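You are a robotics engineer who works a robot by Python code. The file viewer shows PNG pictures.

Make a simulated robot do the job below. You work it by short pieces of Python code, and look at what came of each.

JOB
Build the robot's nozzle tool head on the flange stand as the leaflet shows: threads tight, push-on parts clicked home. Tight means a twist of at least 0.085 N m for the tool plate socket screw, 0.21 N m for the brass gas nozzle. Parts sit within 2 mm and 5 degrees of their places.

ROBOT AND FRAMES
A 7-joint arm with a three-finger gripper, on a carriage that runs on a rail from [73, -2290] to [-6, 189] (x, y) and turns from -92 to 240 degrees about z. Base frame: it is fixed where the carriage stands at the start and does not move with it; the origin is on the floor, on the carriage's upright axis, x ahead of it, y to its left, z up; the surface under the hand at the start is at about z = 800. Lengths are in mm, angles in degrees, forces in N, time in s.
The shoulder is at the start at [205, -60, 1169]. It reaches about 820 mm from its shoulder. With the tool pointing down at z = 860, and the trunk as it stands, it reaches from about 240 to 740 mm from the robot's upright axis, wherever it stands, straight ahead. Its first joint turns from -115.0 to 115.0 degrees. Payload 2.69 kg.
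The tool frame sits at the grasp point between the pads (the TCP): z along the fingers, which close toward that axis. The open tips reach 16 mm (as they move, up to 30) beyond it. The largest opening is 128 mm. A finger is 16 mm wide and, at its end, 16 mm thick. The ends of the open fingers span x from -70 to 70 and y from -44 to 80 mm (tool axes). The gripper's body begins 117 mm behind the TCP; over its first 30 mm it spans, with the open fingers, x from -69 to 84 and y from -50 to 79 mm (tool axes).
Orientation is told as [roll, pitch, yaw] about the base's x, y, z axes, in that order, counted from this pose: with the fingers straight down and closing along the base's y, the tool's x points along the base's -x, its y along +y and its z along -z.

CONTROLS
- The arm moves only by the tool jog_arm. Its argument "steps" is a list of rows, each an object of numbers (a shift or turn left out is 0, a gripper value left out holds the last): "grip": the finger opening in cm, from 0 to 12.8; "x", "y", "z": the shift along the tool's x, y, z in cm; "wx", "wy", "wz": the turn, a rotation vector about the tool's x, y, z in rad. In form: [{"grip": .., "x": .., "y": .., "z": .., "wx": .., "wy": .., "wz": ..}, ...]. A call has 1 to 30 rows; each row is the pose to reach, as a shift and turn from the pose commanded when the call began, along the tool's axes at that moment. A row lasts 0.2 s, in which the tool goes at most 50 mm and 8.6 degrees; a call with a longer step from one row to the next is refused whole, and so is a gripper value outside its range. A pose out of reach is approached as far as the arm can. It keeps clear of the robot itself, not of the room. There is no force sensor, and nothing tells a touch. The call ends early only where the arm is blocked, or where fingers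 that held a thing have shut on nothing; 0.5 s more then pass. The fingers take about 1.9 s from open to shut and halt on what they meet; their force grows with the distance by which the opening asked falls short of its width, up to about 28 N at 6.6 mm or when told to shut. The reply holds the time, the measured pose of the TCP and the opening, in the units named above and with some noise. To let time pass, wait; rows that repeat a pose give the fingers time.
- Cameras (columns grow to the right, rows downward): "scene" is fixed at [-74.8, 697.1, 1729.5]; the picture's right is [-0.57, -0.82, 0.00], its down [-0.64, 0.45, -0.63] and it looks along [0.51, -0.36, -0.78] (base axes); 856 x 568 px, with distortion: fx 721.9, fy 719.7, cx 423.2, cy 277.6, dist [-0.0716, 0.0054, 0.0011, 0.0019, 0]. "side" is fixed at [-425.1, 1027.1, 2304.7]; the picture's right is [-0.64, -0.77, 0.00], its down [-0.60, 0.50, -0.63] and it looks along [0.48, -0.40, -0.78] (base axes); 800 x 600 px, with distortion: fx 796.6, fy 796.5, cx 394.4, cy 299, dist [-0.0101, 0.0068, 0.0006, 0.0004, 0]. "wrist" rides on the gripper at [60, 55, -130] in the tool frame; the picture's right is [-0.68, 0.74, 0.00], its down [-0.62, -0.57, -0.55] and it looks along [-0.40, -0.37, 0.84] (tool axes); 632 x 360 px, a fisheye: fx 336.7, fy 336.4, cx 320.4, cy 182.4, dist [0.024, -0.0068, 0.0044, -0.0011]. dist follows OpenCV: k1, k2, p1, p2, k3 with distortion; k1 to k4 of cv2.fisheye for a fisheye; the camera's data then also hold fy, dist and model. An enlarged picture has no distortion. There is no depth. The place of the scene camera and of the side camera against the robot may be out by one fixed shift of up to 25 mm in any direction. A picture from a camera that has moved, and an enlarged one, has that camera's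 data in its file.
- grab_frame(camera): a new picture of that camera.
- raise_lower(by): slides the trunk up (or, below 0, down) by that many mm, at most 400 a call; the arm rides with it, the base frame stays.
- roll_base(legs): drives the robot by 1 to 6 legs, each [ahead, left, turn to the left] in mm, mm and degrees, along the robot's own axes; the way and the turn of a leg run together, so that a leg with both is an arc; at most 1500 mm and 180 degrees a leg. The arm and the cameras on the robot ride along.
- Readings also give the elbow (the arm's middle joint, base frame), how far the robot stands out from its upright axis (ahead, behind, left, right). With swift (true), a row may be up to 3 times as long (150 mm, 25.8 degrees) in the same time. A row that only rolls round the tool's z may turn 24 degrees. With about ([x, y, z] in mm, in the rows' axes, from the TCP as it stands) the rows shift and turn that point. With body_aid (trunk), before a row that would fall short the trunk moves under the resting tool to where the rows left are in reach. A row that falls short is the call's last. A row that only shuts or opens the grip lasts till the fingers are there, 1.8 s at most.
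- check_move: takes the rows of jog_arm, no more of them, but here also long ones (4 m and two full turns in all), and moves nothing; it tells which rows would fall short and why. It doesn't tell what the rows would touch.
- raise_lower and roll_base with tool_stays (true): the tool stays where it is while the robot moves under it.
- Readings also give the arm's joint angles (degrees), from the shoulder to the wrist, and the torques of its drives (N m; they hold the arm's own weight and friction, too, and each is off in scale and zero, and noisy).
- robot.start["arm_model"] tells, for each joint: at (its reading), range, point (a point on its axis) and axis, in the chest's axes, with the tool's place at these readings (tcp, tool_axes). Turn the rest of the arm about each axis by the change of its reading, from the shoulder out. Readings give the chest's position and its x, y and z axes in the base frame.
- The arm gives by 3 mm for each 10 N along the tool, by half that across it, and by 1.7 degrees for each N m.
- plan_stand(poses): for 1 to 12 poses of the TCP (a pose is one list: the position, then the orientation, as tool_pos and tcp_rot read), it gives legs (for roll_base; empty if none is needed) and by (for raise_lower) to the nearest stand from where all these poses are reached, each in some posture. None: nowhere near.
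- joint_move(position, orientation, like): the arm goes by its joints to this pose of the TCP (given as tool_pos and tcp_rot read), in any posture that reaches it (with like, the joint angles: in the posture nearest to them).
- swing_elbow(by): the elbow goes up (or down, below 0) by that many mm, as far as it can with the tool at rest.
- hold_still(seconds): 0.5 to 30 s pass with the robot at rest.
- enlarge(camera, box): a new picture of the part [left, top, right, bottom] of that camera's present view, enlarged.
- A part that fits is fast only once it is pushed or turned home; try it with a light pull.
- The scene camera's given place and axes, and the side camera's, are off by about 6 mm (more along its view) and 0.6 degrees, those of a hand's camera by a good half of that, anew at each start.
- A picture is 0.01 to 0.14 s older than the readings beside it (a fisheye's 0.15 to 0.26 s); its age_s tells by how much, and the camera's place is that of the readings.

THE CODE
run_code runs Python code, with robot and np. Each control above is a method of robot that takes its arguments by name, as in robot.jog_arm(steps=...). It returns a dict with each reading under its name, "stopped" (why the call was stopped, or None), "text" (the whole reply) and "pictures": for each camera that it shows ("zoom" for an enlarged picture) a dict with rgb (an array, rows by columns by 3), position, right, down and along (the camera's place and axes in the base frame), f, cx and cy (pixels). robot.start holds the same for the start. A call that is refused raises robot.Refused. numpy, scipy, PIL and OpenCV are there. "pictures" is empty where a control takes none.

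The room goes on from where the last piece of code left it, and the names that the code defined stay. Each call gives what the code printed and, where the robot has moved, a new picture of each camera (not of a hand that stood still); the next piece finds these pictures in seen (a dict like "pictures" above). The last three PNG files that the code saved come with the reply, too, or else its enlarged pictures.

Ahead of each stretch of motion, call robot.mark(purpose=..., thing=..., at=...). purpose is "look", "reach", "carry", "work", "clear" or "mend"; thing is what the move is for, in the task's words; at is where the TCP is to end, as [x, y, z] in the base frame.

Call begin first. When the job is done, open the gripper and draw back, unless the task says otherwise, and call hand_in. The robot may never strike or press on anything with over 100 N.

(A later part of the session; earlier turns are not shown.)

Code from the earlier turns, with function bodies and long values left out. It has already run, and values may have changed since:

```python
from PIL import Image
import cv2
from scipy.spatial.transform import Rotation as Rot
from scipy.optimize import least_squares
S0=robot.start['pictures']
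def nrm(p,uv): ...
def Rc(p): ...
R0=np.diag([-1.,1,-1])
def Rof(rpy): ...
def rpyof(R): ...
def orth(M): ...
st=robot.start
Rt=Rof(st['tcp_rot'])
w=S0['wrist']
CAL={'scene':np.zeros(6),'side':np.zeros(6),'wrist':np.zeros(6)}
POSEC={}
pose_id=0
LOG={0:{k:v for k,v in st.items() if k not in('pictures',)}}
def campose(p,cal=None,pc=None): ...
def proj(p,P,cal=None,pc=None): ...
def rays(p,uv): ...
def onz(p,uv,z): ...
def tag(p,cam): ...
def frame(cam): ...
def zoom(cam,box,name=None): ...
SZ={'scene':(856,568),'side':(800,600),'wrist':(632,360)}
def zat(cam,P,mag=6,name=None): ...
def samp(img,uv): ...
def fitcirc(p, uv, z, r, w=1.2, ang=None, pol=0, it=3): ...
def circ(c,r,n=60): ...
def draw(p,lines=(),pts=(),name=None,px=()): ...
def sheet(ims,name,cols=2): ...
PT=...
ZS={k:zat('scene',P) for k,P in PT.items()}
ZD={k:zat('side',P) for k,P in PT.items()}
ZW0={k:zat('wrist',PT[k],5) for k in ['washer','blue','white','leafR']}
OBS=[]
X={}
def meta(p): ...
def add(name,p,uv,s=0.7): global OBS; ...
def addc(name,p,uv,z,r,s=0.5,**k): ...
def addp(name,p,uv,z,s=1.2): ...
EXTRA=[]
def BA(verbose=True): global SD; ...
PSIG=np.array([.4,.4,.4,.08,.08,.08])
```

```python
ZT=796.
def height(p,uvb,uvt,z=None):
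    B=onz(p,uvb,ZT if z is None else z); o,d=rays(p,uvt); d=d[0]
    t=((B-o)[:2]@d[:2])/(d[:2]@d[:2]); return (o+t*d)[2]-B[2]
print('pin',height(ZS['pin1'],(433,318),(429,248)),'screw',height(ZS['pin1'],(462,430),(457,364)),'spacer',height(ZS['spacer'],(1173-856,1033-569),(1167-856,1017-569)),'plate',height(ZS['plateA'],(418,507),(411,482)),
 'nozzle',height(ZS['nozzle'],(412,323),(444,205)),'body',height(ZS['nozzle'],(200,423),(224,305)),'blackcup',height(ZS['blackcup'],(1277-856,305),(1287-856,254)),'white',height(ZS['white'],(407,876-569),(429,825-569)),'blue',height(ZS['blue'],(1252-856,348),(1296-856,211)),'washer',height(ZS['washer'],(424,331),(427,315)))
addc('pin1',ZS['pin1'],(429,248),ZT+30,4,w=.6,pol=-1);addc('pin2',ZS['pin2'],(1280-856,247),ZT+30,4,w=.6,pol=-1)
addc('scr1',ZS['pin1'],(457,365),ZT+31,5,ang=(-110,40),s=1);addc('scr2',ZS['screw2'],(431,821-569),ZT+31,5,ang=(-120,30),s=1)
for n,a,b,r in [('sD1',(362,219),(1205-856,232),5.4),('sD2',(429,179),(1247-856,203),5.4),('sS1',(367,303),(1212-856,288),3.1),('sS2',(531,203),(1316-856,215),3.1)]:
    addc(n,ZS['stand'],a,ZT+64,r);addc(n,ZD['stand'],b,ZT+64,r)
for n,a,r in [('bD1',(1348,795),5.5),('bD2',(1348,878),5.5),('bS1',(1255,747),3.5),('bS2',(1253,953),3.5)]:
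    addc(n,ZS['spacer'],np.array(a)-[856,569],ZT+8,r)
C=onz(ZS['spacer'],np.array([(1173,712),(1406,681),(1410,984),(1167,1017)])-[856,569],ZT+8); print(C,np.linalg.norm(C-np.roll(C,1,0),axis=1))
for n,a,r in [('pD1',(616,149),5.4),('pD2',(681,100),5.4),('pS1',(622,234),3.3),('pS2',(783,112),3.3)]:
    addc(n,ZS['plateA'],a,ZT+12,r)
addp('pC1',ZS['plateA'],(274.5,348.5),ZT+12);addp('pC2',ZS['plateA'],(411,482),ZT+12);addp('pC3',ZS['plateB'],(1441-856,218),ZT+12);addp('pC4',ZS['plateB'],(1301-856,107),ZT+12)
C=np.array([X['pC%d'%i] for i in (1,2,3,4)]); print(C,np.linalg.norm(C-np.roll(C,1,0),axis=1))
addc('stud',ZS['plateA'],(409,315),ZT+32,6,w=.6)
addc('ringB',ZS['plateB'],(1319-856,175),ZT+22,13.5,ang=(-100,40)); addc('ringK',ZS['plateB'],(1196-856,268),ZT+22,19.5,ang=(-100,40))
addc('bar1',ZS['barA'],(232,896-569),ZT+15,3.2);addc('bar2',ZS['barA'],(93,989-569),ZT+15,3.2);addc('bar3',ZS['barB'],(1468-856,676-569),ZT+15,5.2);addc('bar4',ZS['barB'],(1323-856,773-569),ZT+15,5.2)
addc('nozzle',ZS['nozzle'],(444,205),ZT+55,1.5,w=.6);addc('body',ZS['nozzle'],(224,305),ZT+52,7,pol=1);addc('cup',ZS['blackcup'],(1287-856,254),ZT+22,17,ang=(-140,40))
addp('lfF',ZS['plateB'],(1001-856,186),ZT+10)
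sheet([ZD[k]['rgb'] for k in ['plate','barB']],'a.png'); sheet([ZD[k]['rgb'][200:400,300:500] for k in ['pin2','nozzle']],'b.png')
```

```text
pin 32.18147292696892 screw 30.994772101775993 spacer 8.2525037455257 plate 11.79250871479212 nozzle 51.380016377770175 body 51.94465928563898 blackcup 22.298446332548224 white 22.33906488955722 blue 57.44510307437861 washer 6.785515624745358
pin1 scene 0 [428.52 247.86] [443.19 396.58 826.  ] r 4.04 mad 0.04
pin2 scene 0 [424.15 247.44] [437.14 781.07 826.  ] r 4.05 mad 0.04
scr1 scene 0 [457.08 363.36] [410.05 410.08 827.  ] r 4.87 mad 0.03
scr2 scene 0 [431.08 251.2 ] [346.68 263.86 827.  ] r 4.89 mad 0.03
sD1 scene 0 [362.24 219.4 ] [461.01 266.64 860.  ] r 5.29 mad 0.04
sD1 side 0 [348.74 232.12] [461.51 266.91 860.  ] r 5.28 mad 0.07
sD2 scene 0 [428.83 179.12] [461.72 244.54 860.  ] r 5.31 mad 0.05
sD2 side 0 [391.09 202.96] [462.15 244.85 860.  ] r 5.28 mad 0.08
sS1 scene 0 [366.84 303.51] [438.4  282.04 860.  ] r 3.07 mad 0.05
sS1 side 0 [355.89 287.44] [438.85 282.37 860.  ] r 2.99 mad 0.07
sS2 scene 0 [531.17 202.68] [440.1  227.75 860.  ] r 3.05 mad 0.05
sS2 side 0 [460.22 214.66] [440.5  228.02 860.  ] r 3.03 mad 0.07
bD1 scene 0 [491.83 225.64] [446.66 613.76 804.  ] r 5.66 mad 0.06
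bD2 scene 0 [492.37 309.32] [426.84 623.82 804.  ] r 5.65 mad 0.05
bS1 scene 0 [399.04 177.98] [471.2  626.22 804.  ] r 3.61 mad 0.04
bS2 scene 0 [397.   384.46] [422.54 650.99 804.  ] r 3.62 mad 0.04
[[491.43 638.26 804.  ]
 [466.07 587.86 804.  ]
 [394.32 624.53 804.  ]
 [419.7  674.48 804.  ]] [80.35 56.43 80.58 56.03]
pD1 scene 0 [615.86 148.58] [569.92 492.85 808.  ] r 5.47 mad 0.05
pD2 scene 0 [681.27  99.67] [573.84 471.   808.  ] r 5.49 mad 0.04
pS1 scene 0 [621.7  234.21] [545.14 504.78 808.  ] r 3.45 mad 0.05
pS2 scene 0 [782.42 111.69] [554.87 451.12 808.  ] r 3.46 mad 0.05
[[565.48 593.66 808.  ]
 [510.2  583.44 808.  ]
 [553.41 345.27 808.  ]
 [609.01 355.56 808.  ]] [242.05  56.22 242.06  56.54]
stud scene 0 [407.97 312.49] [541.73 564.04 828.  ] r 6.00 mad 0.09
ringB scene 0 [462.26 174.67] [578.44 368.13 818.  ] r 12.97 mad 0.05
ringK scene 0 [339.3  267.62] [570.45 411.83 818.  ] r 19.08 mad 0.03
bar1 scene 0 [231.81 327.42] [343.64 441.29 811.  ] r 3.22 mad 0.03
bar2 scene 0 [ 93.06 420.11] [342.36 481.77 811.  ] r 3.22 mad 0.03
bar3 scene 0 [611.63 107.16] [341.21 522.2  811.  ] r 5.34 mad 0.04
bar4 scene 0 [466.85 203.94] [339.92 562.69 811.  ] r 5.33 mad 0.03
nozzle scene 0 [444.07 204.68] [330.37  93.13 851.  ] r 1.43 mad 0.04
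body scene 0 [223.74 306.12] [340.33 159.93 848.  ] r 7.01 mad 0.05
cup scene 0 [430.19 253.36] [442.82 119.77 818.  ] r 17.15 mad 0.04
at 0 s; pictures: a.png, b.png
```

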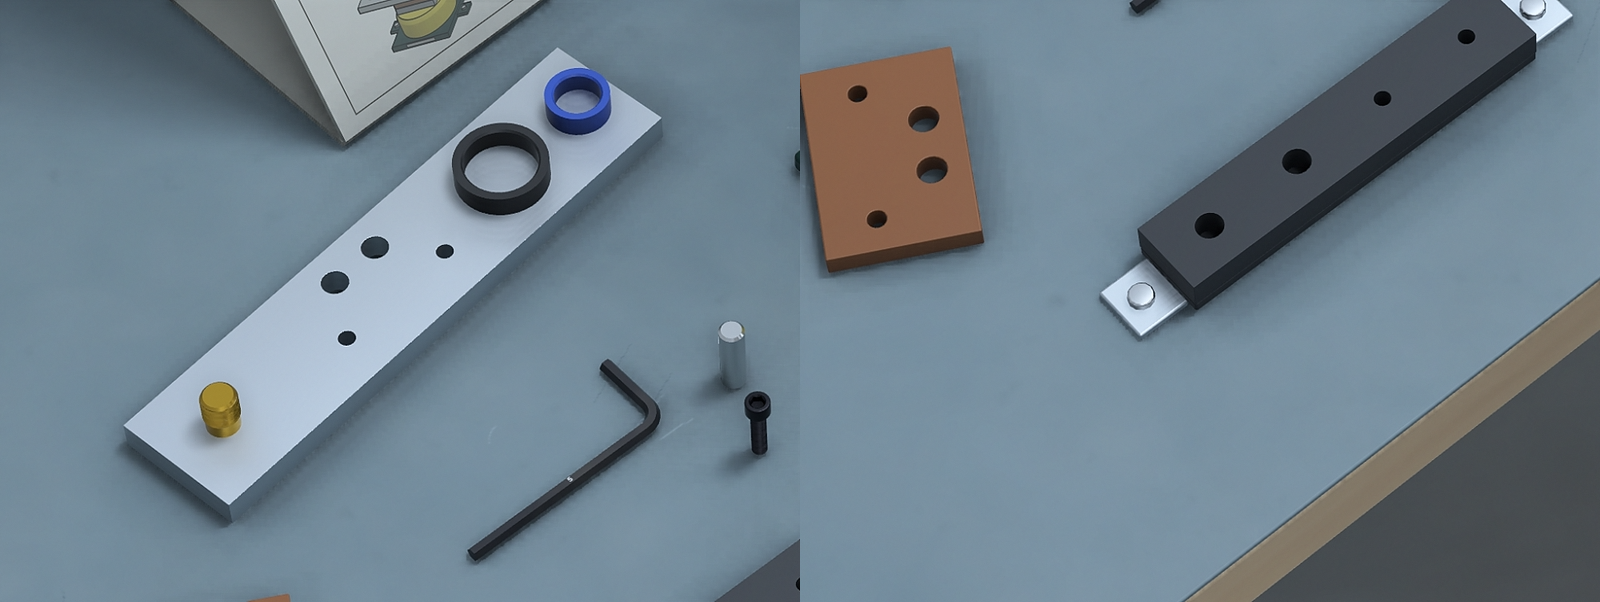

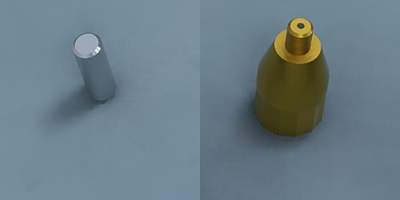

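```python
for n,a,r in [('pD1',(335,282),5.4),('pD2',(375,247),5.4),('pS1',(347,338),3.3),('pS2',(445,251),3.3)]: addc(n,ZD['plate'],a,ZT+12,r)
addc('pin1',ZD['plate'],(732,329),ZT+30,4,w=.6,pol=-1);addc('pin2',ZD['pin2'],(387,243),ZT+30,4,w=.6,pol=-1);addc('nozzle',ZD['nozzle'],(400,226),ZT+52,1.5,w=.6)
for n,a,r,z in [('bD1',(924,119),5.5,8),('bD2',(932,169),5.5,8),('bS1',(857,93),3.5,8),('bS2',(877,219),3.5,8),('bar1',(1466,36),3.2,15),('bar2',(1382,98),3.2,15),('bar3',(1297,161),5.3,15),('bar4',(1210,225),5.3,15)]: addc(n,ZD['barB'],np.array(a)-[800,0],ZT+z,r)
for n,a in [('pC1',(124,427)),('pC2',(230,505)),('pC3',(662,118)),('pC4',(557,48)),('lfF',(356,113))]: addp(n,ZD['plate'],a,ZT+12)
def level(names,s=0.1,off=None):
    def e(D,cal,pc):
        z=np.array([D[n][2] for n in names])-(0 if off is None else np.array(off)); return (z-z.mean())/s
    return e
EXTRA[:]=[level(['sD1','sD2','sS1','sS2']),level(['pD1','pD2','pS1','pS2','pC1','pC2','pC3','pC4']),level(['bD1','bD2','bS1','bS2']),level(['bar1','bar2','bar3','bar4']),level(['pin1','pin2']),level(['scr1','scr2']),
 level(['pin1','scr1','bD1','pD1','nozzle','body','cup','white','blue','washer'],0.7,[32,31,8,12,51.2,52,22,22,57,7]),level(['pD1','stud','ringB','ringK'],2,[0,20,10,10]),
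 lambda D,c,p:(np.linalg.norm(D['sS1']-D['sS2'])-np.linalg.norm(D['pS1']-D['pS2']))/0.05]
BA()
poses=[[443,397,850,0,0,120],[437,781,850,0,0,120],[437,781,930,0,0,120],[443,631,830,0,0,120],[560,470,830,0,0,100],[450,255,900,0,0,120],[516,-34,830,0,0,0],[501,-229,870,0,0,0],[362,-167,835,0,0,0],[330,93,840,0,0,0],[450,350,1000,0,0,0]]
print(robot.plan_stand(poses=poses))
print(robot.plan_stand(poses=poses[:6]))
```

```text
pD1 side 0 [334.58 282.06] [570.49 492.86 808.  ] r 5.47 mad 0.04
pD2 side 0 [374.52 247.12] [574.39 471.04 808.  ] r 5.46 mad 0.05
pS1 side 0 [346.49 337.69] [545.82 504.79 808.  ] r 3.45 mad 0.06
pS2 side 0 [444.43 250.92] [555.46 451.18 808.  ] r 3.41 mad 0.05
pin1 side 0 [730.87 329.41] [443.8  396.46 826.  ] r 3.98 mad 0.09
pin2 side 0 [386.26 243.52] [438.05 780.37 826.  ] r 4.01 mad 0.08
nozzle side 0 [400.19 225.46] [332.27  91.13 848.  ] r 1.40 mad 0.08
bD1 side 0 [123.29 118.53] [447.35 613.48 804.  ] r 5.63 mad 0.06
bD2 side 0 [131.68 169.41] [427.55 623.56 804.  ] r 5.65 mad 0.07
bS1 side 0 [57.15 93.34] [471.84 625.96 804.  ] r 3.57 mad 0.05
bS2 side 0 [ 76.47 218.69] [423.28 650.73 804.  ] r 3.62 mad 0.06
bar1 side 0 [665.98  36.29] [344.41 440.99 811.  ] r 3.19 mad 0.05
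bar2 side 0 [581.98  97.93] [343.24 481.39 811.  ] r 3.18 mad 0.05
bar3 side 0 [496.33 160.94] [342.01 521.85 811.  ] r 5.31 mad 0.05
bar4 side 0 [409.12 225.09] [340.79 562.25 811.  ] r 5.29 mad 0.04
scene [0.57 8.11 0.65 0.13 0.01 0.66] sd [5.05 4.85 7.74 0.18 0.2  0.21]
side [ 4.74  6.33  6.86 -0.29 -0.06  0.23] sd [ 7.54  6.52 14.23  0.18  0.21  0.21]
wrist [ 0.17  0.37 -0.37 -0.29  0.13 -0.05] sd [2.45 2.45 3.45 0.24 0.22 0.23]
pose 0 [ 0.01 -0.    0.01 -0.01 -0.02  0.01]
bD1 [449.41 612.96 806.7 ] [4.23 5.06 5.58]
bD2 [429.63 623.04 806.71] [4.22 5.14 5.58]
bS1 [473.93 625.32 806.71] [4.32 5.15 5.58]
bS2 [425.39 650.12 806.71] [4.29 5.34 5.58]
bar1 [345.28 441.95 815.58] [3.8  3.97 5.59]
bar2 [344.11 482.19 815.58] [3.89 4.21 5.59]
bar3 [343.01 522.4  815.58] [3.97 4.47 5.59]
bar4 [341.82 562.65 815.58] [4.06 4.74 5.59]
blue [ 503.3  -229.05  855.27] [3.61 4.95 5.45]
body [342.31 160.99 850.23] [3.35 3.11 5.57]
cup [444.77 120.45 820.23] [3.39 3.12 5.57]
lfA [673.13  34.02 809.25] [3.99 3.36 5.61]
lfB [698.21  43.63 857.64] [4.03 3.26 5.29]
lfC [683.26  41.83 829.18] [4.   3.31 5.47]
lfD [670.64  80.83 812.9 ] [3.92 3.24 5.55]
lfE [703.54  84.49 873.89] [3.99 3.17 5.15]
lfF [637.42 435.93 807.9 ] [5.76 4.22 7.38]
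nozzle [334.05  91.8  849.43] [3.32 3.24 5.56]
pC1 [568.56 592.63 809.89] [4.57 4.93 5.6 ]
pC2 [513.29 582.45 809.89] [4.34 4.84 5.6 ]
pC3 [556.01 344.75 809.89] [3.98 3.48 5.6 ]
pC4 [611.68 354.88 809.89] [4.26 3.57 5.6 ]
pD1 [572.94 491.96 809.89] [4.34 4.25 5.6 ]
pD2 [576.82 470.15 809.88] [4.31 4.12 5.6 ]
pS1 [548.18 503.95 809.89] [4.26 4.32 5.6 ]
pS2 [557.82 450.35 809.88] [4.18 4.   5.6 ]
pin1 [444.53 397.1  830.18] [3.72 3.67 5.48]
pin2 [439.27 779.6  830.18] [4.68 6.35 5.48]
ringB [581.13 367.47 819.89] [4.63 3.71 6.27]
ringK [573.23 411.1  819.89] [4.66 3.88 6.27]
sD1 [466.93 263.74 856.02] [4.4  3.72 6.6 ]
sD2 [467.58 241.58 856.02] [4.38 3.73 6.6 ]
sS1 [444.21 279.28 856.01] [4.34 3.75 6.61]
sS2 [445.79 224.83 856.03] [4.26 3.7  6.59]
scr1 [412.57 409.99 829.23] [3.72 3.73 5.57]
scr2 [348.98 264.48 829.23] [3.47 3.2  5.57]
stud [544.73 563.08 829.89] [4.85 4.7  6.27]
washer [518.55 -34.08 804.56] [3.43 3.55 5.58]
white [ 364.14 -167.38  820.79] [3.47 4.39 5.57]
cost 12.817684754978698 n 80
{'stopped': None, 'text': 'legs: None\nby: None', 'legs': None, 'by': None, 'pictures': {}}
{'stopped': None, 'text': 'legs: None\nby: None', 'legs': None, 'by': None, 'pictures': {}}
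at 0 s; pictures: scene, wrist, side
```

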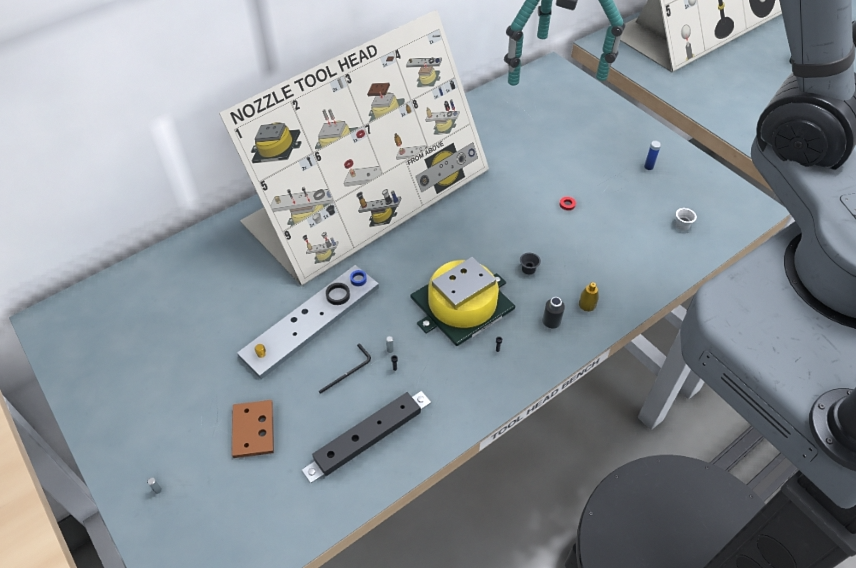

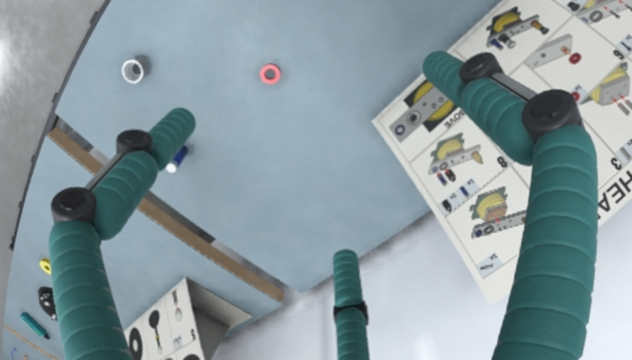

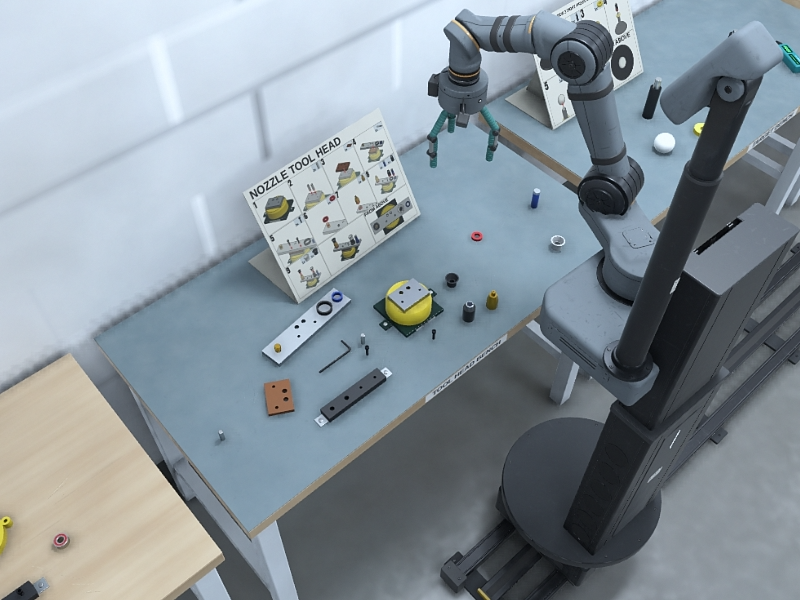

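```python
AM=robot.start['arm_model']; A0=np.array(AM['at']); AP=np.array(AM['point']); AX=np.array(AM['axis']); AX=AX/np.linalg.norm(AX,axis=1,keepdims=True); RNG=np.array(AM['range'])
def FK(q,cp=np.zeros(3),cR=np.eye(3)):
    R=np.array(cR,float); t=np.array(cp,float); ps=[];ax=[];Ts=[]
    for i in range(7):
        ps.append(R@AP[i]+t); ax.append(R@AX[i])
        Ri=Rot.from_rotvec(AX[i]*np.radians(q[i]-A0[i])).as_matrix()
        t=t+R@(AP[i]-Ri@AP[i]); R=R@Ri; Ts.append((R,t))
    return R@AM['tcp']+t,R@np.array(AM['tool_axes']).T,np.array(ps),np.array(ax)
def Rz(a): return Rot.from_euler('z',a,degrees=True).as_matrix()
def lean(yaw,az,a):  # fingers lean toward azimuth az by a degrees
    k=np.array([np.sin(np.radians(az)),-np.cos(np.radians(az)),0]); return Rot.from_rotvec(k*np.radians(a)).as_matrix()@Rof([0,0,yaw])
def IK(P,R,q0,cp,cR):
    f=lambda q:np.r_[FK(q,cp,cR)[0]-P,300*Rot.from_matrix(FK(q,cp,cR)[1]@R.T).as_rotvec(),0.005*(q-q0)]
    s=least_squares(f,np.clip(q0,RNG[:,0]+1,RNG[:,1]-1),bounds=(RNG[:,0],RNG[:,1])); return s.x,np.linalg.norm(s.fun[:6])
for a in (3,5,7):
    R=lean(120,55,a); print(a,R[:,2],robot.plan_stand(poses=[[439,780,850,*rpyof(R)],[430,770,920,*rpyof(R)],[450,255,900,0,0,120]])['text'])
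cp=np.array([-6,189,1188.5])
for h in (25,40):
  print('h',h)
  for P,R in [([444,397,850],Rof([0,0,120])),([467,242,890],Rof([0,0,120])),([439,780,850],lean(120,55,4)),([439,780,850],lean(120,55,6)),([503,-229,860],Rof([0,0,0])),([342,161,850],Rof([0,0,0])),([349,264,850],Rof([0,0,0]))]:
    print(P,*IK(np.array(P),R,A0,cp,Rz(h)))
```

```text
3 [ 0.03  0.04 -1.  ] legs: None
by: None
5 [ 0.05  0.07 -1.  ] legs: [[-5.9, 186.1, 0.0], [0.0, 0.0, 60.0]]
by: 0.0
7 [ 0.07  0.1  -0.99] legs: [[-5.9, 186.1, 0.0], [0.0, 0.0, 60.0]]
by: 0.0
h 25
[444, 397, 850] [ 45.57 -64.28  50.62 112.93  -4.78  19.02 -81.08] 0.0019486296086837387
[467, 242, 890] [  61.08  -58.45   40.82  122.35   -4.9    19.46 -102.54] 0.0023743006502693976
[439, 780, 850] [-18.65 -15.28  81.41  33.74 -20.15  71.59 -80.74] 0.004626378770546988
[439, 780, 850] [-14.03 -21.34  78.63  40.34 -18.21  64.52 -76.78] 0.00289744407251113
[503, -229, 860] [ 74.7   -7.2   67.7   62.87 -15.42  57.73 -57.91] 0.0009928047942406792
[342, 161, 850] [ 86.12 -82.21  45.28 142.17   2.12  -8.61  23.29] 0.0020588363143097584
[349, 264, 850] [ 73.3  -88.66  45.67 136.19   0.42  -2.16  41.02] 0.0034345353151755483
h 40
[444, 397, 850] [ 57.59 -58.02  49.82 115.74  -4.18  16.68 -83.76] 0.0022674553197516495
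[467, 242, 890] [  72.94  -51.6    40.48  123.4    -4.68   18.63 -106.03] 0.0025666262898025004
[439, 780, 850] [ -0.71 -17.52  78.99  39.29 -18.83  67.76 -80.2 ] 0.0032058416418085157
[439, 780, 850] [  2.97 -22.34  76.55  45.15 -17.06  61.2  -76.77] 0.002212004047163952
[503, -229, 860] [ 86.14  -2.03  71.34  54.24 -17.28  63.74 -61.37] 0.0014662504863747728
[342, 161, 850] [ 94.47 -70.63  45.32 145.55   3.12 -12.56  19.35] 0.0021941049499924524
[349, 264, 850] [ 82.57 -78.95  45.34 140.48   1.64  -6.73  38.12] 0.002083442148756642
at 0 s; pictures: scene, wrist, side
```

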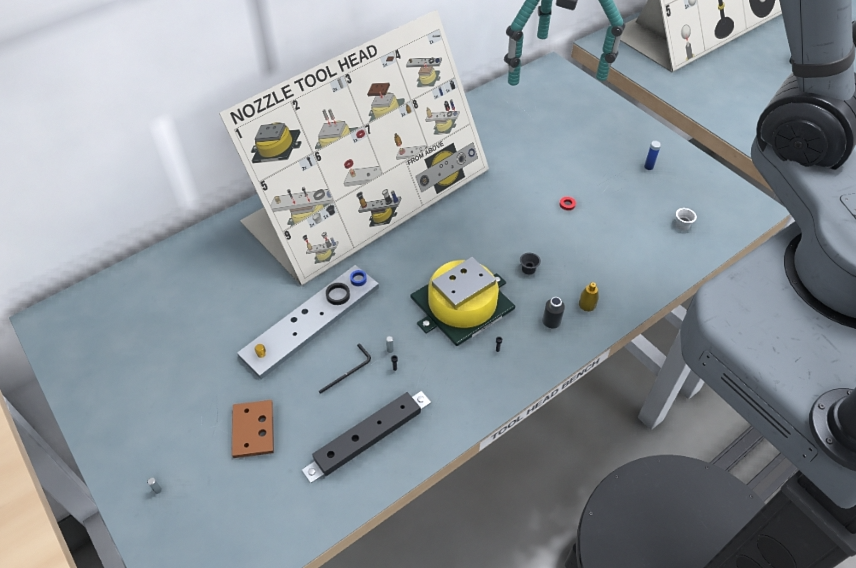

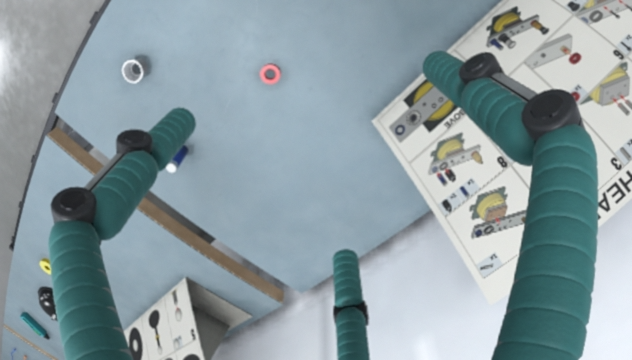

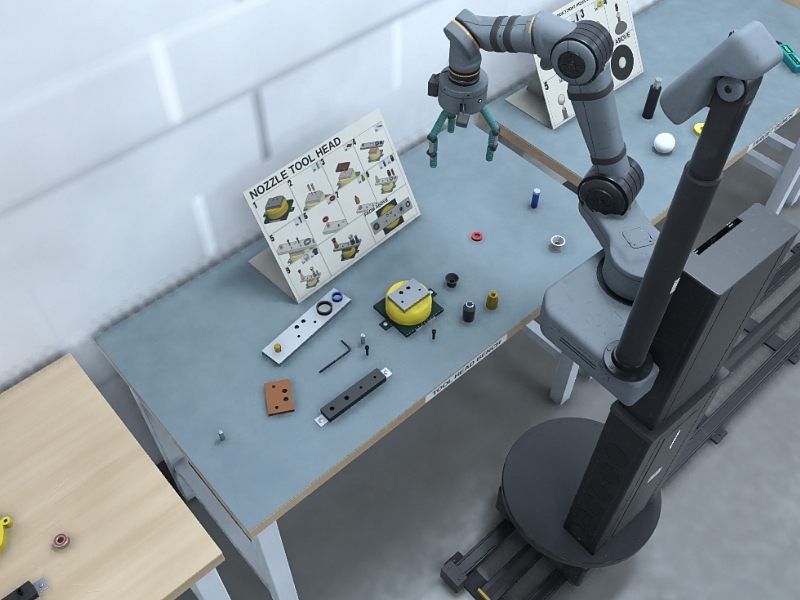

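```python
def note_state(r,show=True):
    global pose_id,LAST
    pose_id+=1; LAST={k:v for k,v in r.items() if k!='pictures'}; LOG[pose_id]=LAST
    LAST['cmd']=CMD.copy()
    if show: print('#%d t=%.1f'%(pose_id,r['time']),'pos',r['tool_pos'],'rot',r['tcp_rot'],'open',r['opening'],'err',np.array(r['tool_pos'])-CMD[:3],'\n   q',r['joint angles'],'tau',r['joint torques'],'stopped',r['stopped'])
    return r
def Rp(v): return Rot.from_rotvec(np.radians([v[4],v[5],0])).as_matrix()@Rz(v[3])@R0
def vof(P,R,yawref=0):
    z=-R[:,2]; k=np.cross([0,0,1],z); s=np.linalg.norm(k); t=k/s*np.arcsin(s) if s>1e-9 else np.zeros(3)
    M=Rot.from_rotvec(-t).as_matrix()@R@R0.T; y=np.degrees(np.arctan2(M[1,0],M[0,0])); y+=360*np.round((yawref-y)/360)
    return np.r_[P,y,np.degrees(t[:2])]
CMD=vof(st['tool_pos'],Rof(st['tcp_rot'])); GRIP=128.
def W(x=None,y=None,z=None,yaw=None,tilt=None,g=None,v=42,p=None): 
    if p is not None: x,y=p[0],p[1]
    return dict(x=x,y=y,z=z,yaw=yaw,tilt=tilt,g=g,v=v)
def plan(wps,win=2.0,wmax=8.2):
    pts=[np.r_[CMD,GRIP]]; T=[0.]
    for w in wps:
        q=pts[-1].copy()
        for i,k in ((0,'x'),(1,'y'),(2,'z'),(3,'yaw'),(6,'g')):
            if w[k] is not None: q[i]=w[k]
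        if w['tilt'] is not None: q[4:6]=w['tilt']
        d=q-pts[-1]; T.append(T[-1]+max(np.linalg.norm(d[:3])/w['v'],np.linalg.norm(d[3:6])/wmax,abs(d[6])/14,1e-3)); pts.append(q)
    pts=np.array(pts); T=np.array(T); win=min(win,max(T[-1],0.5)); n=int(np.ceil(T[-1]+win)); out=[]
    for i in range(1,n+1):
        t=i*(T[-1]+win)/n; ts=np.linspace(t-win,t,41); out.append([np.interp(ts,T,pts[:,j]).mean() for j in range(7)])
    out=np.array(out); out[-1]=pts[-1]; return out
def torows(tr):
    Rs=Rp(CMD); rows=[]; gl=GRIP
    for i,v in enumerate(tr):
        d=Rs.T@(v[:3]-CMD[:3])/10; w=Rot.from_matrix(Rs.T@Rp(v)).as_rotvec()
        r=dict(x=d[0],y=d[1],z=d[2],wx=w[0],wy=w[1],wz=w[2])
        g=v[6] if abs(v[6]-tr[-1][6])>4 else tr[-1][6]
        if abs(g-gl)>=4 or (g==tr[-1][6] and abs(g-gl)>0.01): r['grip']=g/10; gl=g
        rows.append({k:round(float(x),5) for k,x in r.items()})
    return rows
def go(*wps,check=False,show=True,**k):
    global CMD,GRIP
    tr=plan(wps,**k); rows=torows(tr); assert len(rows)<=30,len(rows)
    if check: print(len(rows),robot.check_move(steps=rows)['text']); return
    r=robot.jog_arm(steps=rows); CMD=tr[-1][:6].copy(); GRIP=tr[-1][6]; note_state(r,show)
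    if r['stopped']: print(r['text']); raise RuntimeError('stopped')
    return r
def grip(g,show=True):
    global GRIP
    r=robot.jog_arm(steps=[{'grip':g/10}]); GRIP=g; return note_state(r,show)
robot.mark(purpose='reach',thing='dowel pin',at=[435,495,1130])
r=robot.roll_base(legs=[[-5.9,186.1,0],[0,0,30]])
CMD=vof(r['tool_pos'],Rof(r['tcp_rot'])); note_state(r); print(r['text'])
```

```text
#1 t=3.1 pos [437.3, 490.8, 1130.2] rot [0.0, 0.0, 29.8] open 128.1 err [0. 0. 0.] 
   q [22.5, -40.0, 16.5, 92.8, -24.2, 83.8, -6.6] tau [0.11, -0.2, -11.0, -4.92, 0.07, -0.1, -0.02] stopped None
time: 3.1
tool_pos: [437.3, 490.8, 1130.2]
tcp_rot: [0.0, 0.0, 29.8]
opening: 128.1
joint angles: [22.5, -40.0, 16.5, 92.8, -24.2, 83.8, -6.6]
joint torques: [0.11, -0.2, -11.0, -4.92, 0.07, -0.1, -0.02]
elbow: [280.0, 323.1, 1455.8]
trunk travel left (down, up): [-806.0, 184.0]
robot x, y, heading: [-4.2, 184.5, 30.1]
stands out: [616.0, 1370.0, 245.0, 2429.0]
chest position: [-6.6, 185.5, 1189.0]
chest axes: [[0.8672, 0.4979, -0.0001], [-0.4979, 0.8672, 0.0002], [0.0002, -0.0002, 1.0]]
at 3 s; pictures: scene, wrist, side
```

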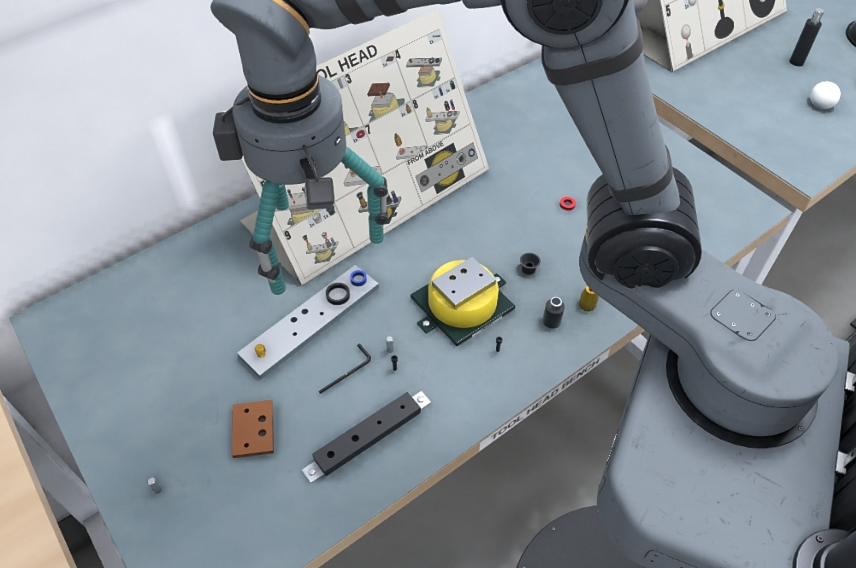

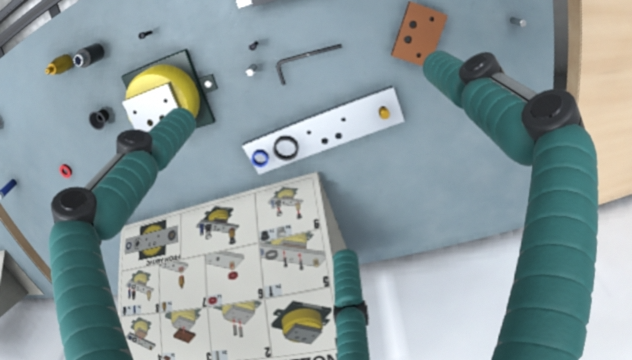

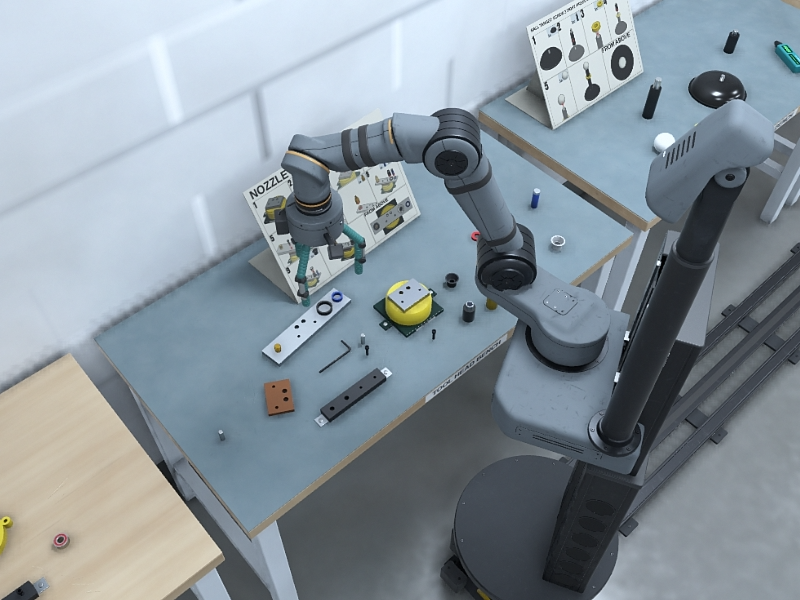

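```python
FE={'pin1':(4,-1),'pin2':(4,-1),'sD1':(5.27,1),'sD2':(5.27,1),'sS1':(3.05,1),'sS2':(3.05,1),'bD1':(5.6,1),'bD2':(5.6,1),'bS1':(3.6,1),'bS2':(3.6,1),'pD1':(5.45,1),'pD2':(5.45,1),'pS1':(3.43,1),'pS2':(3.43,1),'bar1':(3.2,1),'bar2':(3.2,1),'bar3':(5.3,1),'bar4':(5.3,1),'nozzle':(1.42,1),'body':(7,1),'washer':(14,0),'scr1':(4.88,1),'scr2':(4.88,1),'cup':(17.1,1),'stud':(6,0),'ringB':(12.9,0),'ringK':(19,1),'blue':(8,-1),'white':(17.6,-1)}
def coarse(p,P,r,pol,srch):
    a=np.radians(np.arange(0,360,10)); U=np.c_[np.cos(a),np.sin(a),0*a]; s=np.arange(-srch,srch+.01,.25)
    Cs=np.array([[x,y,0] for x in s for y in s])+P; im=cv2.GaussianBlur(p['rgb'].astype(np.float32),(0,0),0.8)
    f=lambda rr:samp(im,proj(p,(Cs[:,None]+rr*U).reshape(-1,3)).reshape(len(Cs),-1,2))
    d=f(r+.35)-f(r-.35); sc=np.linalg.norm(d,axis=2) if pol==0 else np.clip(pol*d.sum(2),0,None)
    return Cs[np.sqrt(sc).mean(1).argmax()]
def crop(im,uv,h,out=200):
    M=np.array([[out/2/h,0,out/2-uv[0]*out/2/h],[0,out/2/h,out/2-uv[1]*out/2/h]]); return cv2.warpAffine(im,M,(out,out),flags=cv2.INTER_CUBIC),M
def meas(names,cam='wrist',srch=2,name='a.png',P0=None):
    f0=frame(cam); out={}; ims=[]; Wd,H=SZ[cam]
    for n in names:
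        P=np.array(X[n] if P0 is None or n not in P0 else P0[n],float); o,R=campose(f0)
        if ((P-o)@R)[2]<20: continue
        u=proj(f0,P)
        if not(8<u[0]<Wd-8 and 8<u[1]<H-8): continue
        p=zat(cam,P); r,pol=FE[n]
        try:
            c=coarse(p,P,r,pol,srch); f=fitcirc(p,proj(p,c),P[2],r,w=.55,pol=pol)
        except Exception as e: print(n,e); continue
        f['p']=p; out[n]=f
        E=proj(p,circ(f['c'],f['r'],25)); im,M=crop(p['rgb'],f['uv'],max(np.ptp(E,axis=0).max()*.9,20))
        for e in E: cv2.circle(im,tuple(np.round(M@[*e,1]).astype(int).tolist()),1,(0,255,0),-1)
        cv2.putText(im,n,(2,14),0,.55,(255,0,255),2); ims.append(im)
        print(n,'d',(f['c']-P)[:2],'r %.2f mad %.2f'%(f['r'],f['mad']),end=' | ')
    print(); 
    if name and ims: sheet(ims,name,6)
    return out
def accept(m,names=None,skip=(),s=None):
    for n in (names or m):
        if n in skip or n not in m: continue
        p=m[n]['p']; o,R=campose(p); d=((m[n]['c']-o)@R)[2]
        add(n,p,m[n]['uv'],max(0.5,(s or 0.07)*p['f']/d))
        if n not in X: X[n]=m[n]['c']
m=meas(FE,srch=7)
```

```text
pin1 d [ 3.09 -2.61] r 4.05 mad 0.05 | pin2 d [ 3.69 -6.13] r 4.50 mad 0.11 | sD1 d [ 2.01 -2.29] r 5.29 mad 0.11 | sD2 d [ 2.1  -2.22] r 5.31 mad 0.05 | sS1 d [ 2.2  -2.21] r 3.08 mad 0.05 | sS2 d [ 2.07 -2.2 ] r 3.05 mad 0.06 | bD1 d [ 3.38 -3.64] r 5.55 mad 0.06 | bD2 d [ 3.45 -3.79] r 5.58 mad 0.05 | bS1 d [ 3.05 -3.85] r 3.55 mad 0.05 | bS2 d [ 3.53 -3.92] r 3.56 mad 0.04 | pD1 d [ 2.33 -3.27] r 5.42 mad 0.06 | pD2 d [ 2.29 -3.21] r 5.40 mad 0.04 | pS1 d [ 2.6  -3.32] r 3.41 mad 0.04 | pS2 d [ 2.53 -3.01] r 3.40 mad 0.04 | nozzle d [ 2.7  -1.77] r 1.31 mad 0.14 | body d [ 3.21 -1.69] r 6.81 mad 0.09 | washer d [ 1.87 -1.9 ] r 14.09 mad 0.19 | scr1 d [ 3.03 -2.41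] r 5.00 mad 0.04 | scr2 d [ 3.31 -1.43] r 5.24 mad 0.20 | cup d [ 2.3  -1.85] r 17.11 mad 0.12 | stud d [ 3.31 -3.86] r 6.05 mad 0.14 | ringB d [ 2.04 -2.62] r 13.04 mad 0.04 | ringK d [-2.23 -0.86] r 18.93 mad 0.18 |
at 3 s; pictures: a.png
```

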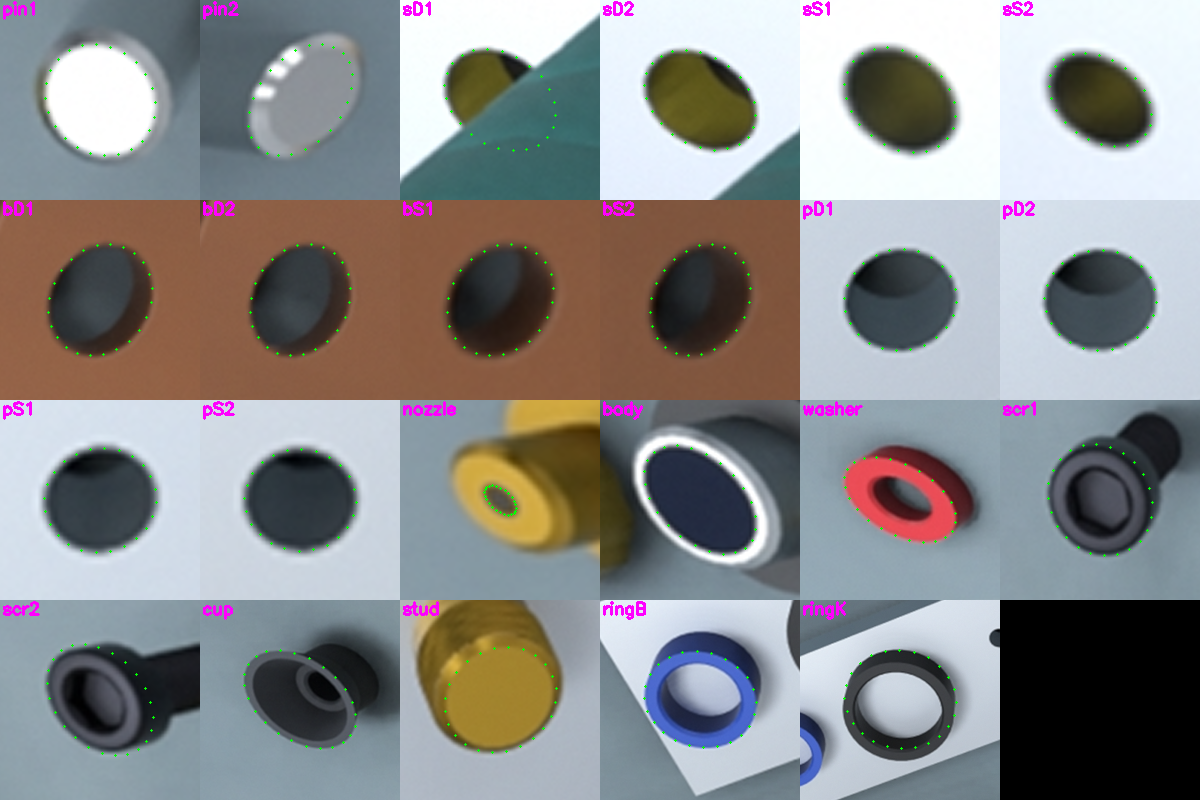

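```python
accept(m,skip=['pin2','sD1','scr1','scr2','ringK','stud']); accept(m,['washer','cup','body','nozzle'],s=.15)
BA()
W1={k:zat('wrist',X[k]) for k in ['sD2','stud','cup','nozzle','body','ringK','scr2']}
F1w=zoom('wrist',[140,0,500,360]); F1s=zoom('scene',[235,170,405,300],'a.png')
go(W(p=X['pin1'],z=930,yaw=120,g=32),check=True)
```

```text
scene [-3.25  5.53  8.2   0.14  0.15  0.75] sd [2.52 2.81 3.23 0.12 0.13 0.14]
side [-1.12  3.93 19.48 -0.28  0.07  0.33] sd [3.97 4.15 5.41 0.13 0.14 0.15]
wrist [ 1.15  0.18 -1.13 -0.34  0.18  0.03] sd [2.24 2.28 3.28 0.16 0.13 0.15]
pose 0 [ 0.05 -0.03 -0.45  0.01 -0.03  0.01]
pose 1 [-0.06  0.03  0.46 -0.02 -0.01 -0.01]
bD1 [452.89 610.63 808.75] [3.28 2.6  3.89]
bD2 [433.27 620.65 808.74] [3.23 2.59 3.89]
bS1 [477.18 622.83 808.76] [3.39 2.67 3.89]
bS2 [429.13 647.56 808.74] [3.25 2.64 3.89]
bar1 [348.93 441.14 817.88] [2.77 2.15 4.03]
bar2 [347.86 481.11 817.88] [2.82 2.2  4.03]
bar3 [346.87 521.04 817.88] [2.86 2.26 4.03]
bar4 [345.77 561.01 817.88] [2.91 2.33 4.03]
blue [ 504.02 -225.54  857.71] [3.12 3.11 3.88]
body [345.42 162.01 852.17] [2.49 2.06 3.88]
cup [446.66 121.82 822.92] [2.84 2.3  3.92]
lfA [672.9   35.7  812.46] [3.61 2.84 3.94]
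lfB [697.82  45.19 860.46] [3.63 2.85 3.85]
lfC [682.96  43.44 832.24] [3.61 2.84 3.9 ]
lfD [670.44  82.24 816.17] [3.58 2.77 3.89]
lfE [703.12  85.82 876.68] [3.61 2.81 3.78]
lfF [639.01 434.33 810.1 ] [5.15 3.1  6.09]
nozzle [336.72  93.7  851.99] [2.46 2.11 3.89]
pC1 [570.94 590.15 812.16] [3.71 2.78 3.91]
pC2 [516.05 580.19 812.17] [3.47 2.66 3.91]
pC3 [557.94 344.02 812.16] [3.39 2.49 3.91]
pC4 [613.22 353.93 812.16] [3.64 2.62 3.91]
pD1 [575.03 490.18 812.18] [3.59 2.62 3.91]
pD2 [578.84 468.5  812.16] [3.58 2.61 3.91]
pS1 [550.54 502.12 812.16] [3.5  2.59 3.91]
pS2 [560.   448.92 812.16] [3.48 2.55 3.91]
pin1 [447.5  396.28 832.18] [2.99 2.26 3.87]
pin2 [443.12 776.13 832.17] [3.5  2.98 3.87]
ringB [582.33 366.85 822.89] [3.55 2.56 4.02]
ringK [574.86 410.03 822.54] [3.95 2.67 4.63]
sD1 [468.23 264.72 859.73] [2.94 2.26 3.82]
sD2 [468.84 242.73 859.73] [2.93 2.27 3.82]
sS1 [445.75 280.19 859.73] [2.86 2.21 3.82]
sS2 [447.18 226.18 859.74] [2.84 2.23 3.82]
scr1 [415.55 409.3  831.63] [2.94 2.23 3.94]
scr2 [352.1  264.98 831.63] [2.59 2.06 3.95]
stud [546.87 560.96 832.54] [3.98 2.69 4.63]
washer [519.43 -31.79 807.5 ] [3.08 2.59 3.89]
white [ 365.97 -163.93  823.52] [2.66 2.62 3.93]
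cost 23.7879454338328 n 114
13 every row is in reach
at 3 s; pictures: scene, wrist, side, a.png
```

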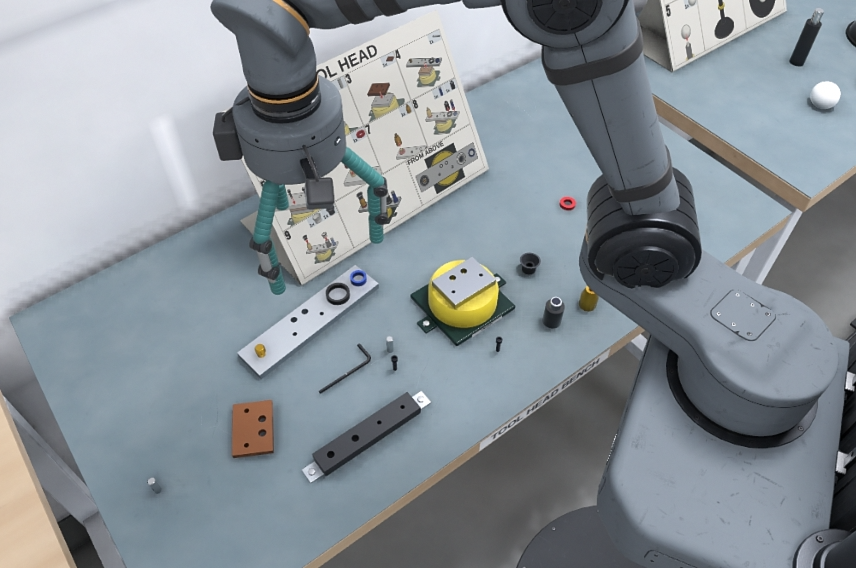

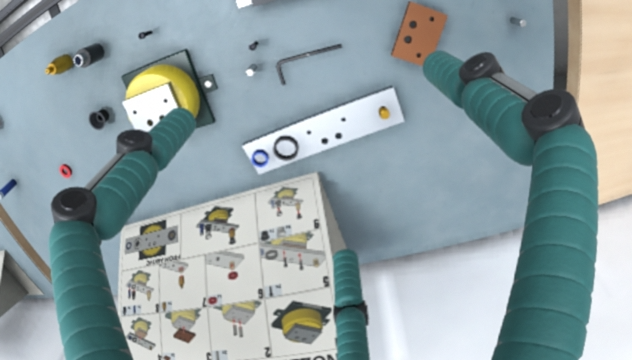

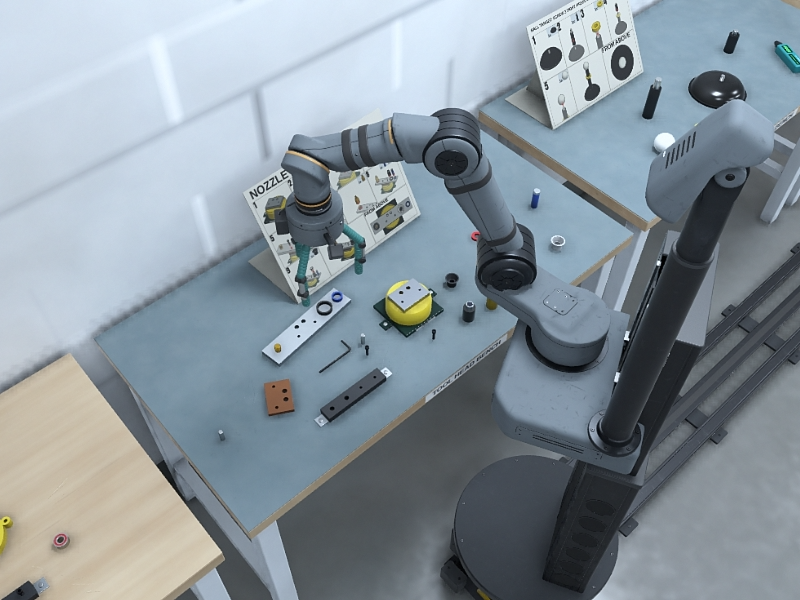

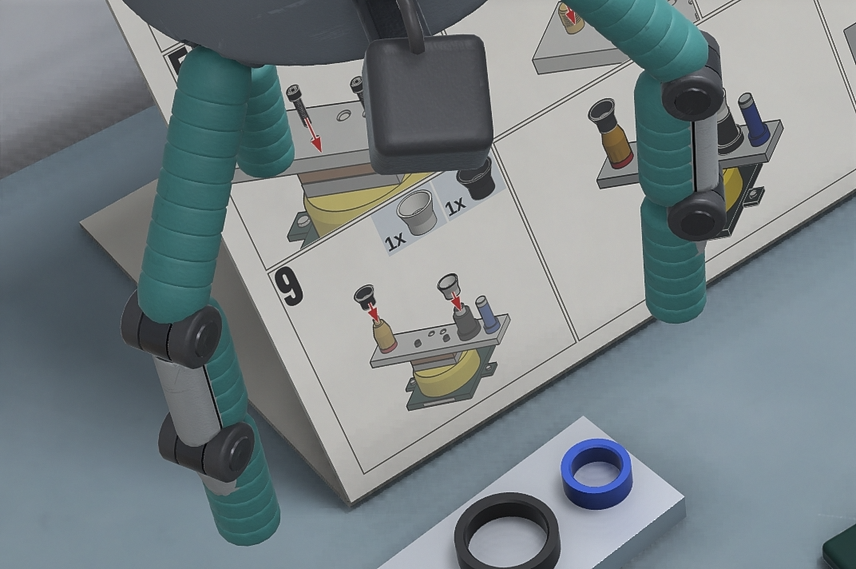

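```python
robot.mark(purpose='reach',thing='dowel pin',at=[447.5,396.3,848])
go(W(p=X['pin1'],z=895,yaw=120,g=30))
m=meas(FE,srch=5)
ps=zat('scene',[447,396,855],name='b.png')
pw=zat('wrist',[447,396,860],mag=3,name='c.png')
```

```text
#2 t=6.1 pos [446.4, 396.3, 897.0] rot [0.3, -0.2, 120.2] open 29.5 err [-1.1   0.02  2.  ] 
   q [43.2, -54.4, 41.3, 118.0, -5.8, 24.3, -85.6] tau [0.1, -0.59, -12.24, -2.3, -0.01, -0.09, 0.04] stopped None
pin1 d [-4.58 -1.21] r 3.74 mad 0.15 | bD1 d [ 0.86 -5.04] r 5.80 mad 0.23 | bD2 d [-5.14 -2.83] r 5.41 mad 0.25 | bS1 d [-0.85  6.08] r 3.75 mad 0.17 | bS2 d [-4.    5.21] r 3.62 mad 0.21 | pD1 d [-2.39  1.82] r 5.28 mad 0.27 | pD2 d [-5.18  2.89] r 5.57 mad 0.25 | pS1 d [ 1.7  -2.47] r 3.75 mad 0.15 | pS2 d [-4.75  1.99] r 3.11 mad 0.20 | bar1 d [-3.73 -2.68] r 3.12 mad 0.03 | bar2 d [-4.51 -3.26] r 3.10 mad 0.03 | bar3 d [-5.4  -3.76] r 5.14 mad 0.03 | bar4 d [-6.14 -4.01] r 5.20 mad 0.09 | scr1 d [-4.95 -0.44] r 4.83 mad 0.12 | stud d [ 1.94 -0.95] r 5.67 mad 0.31 | ringB d [ 0.21 -0.32] r 13.13 mad 0.26 | ringK d [-4.88  0.39] r 18.83 mad 0.27 |
at 6 s; pictures: scene, wrist, side, a.png, b.png, c.png
```

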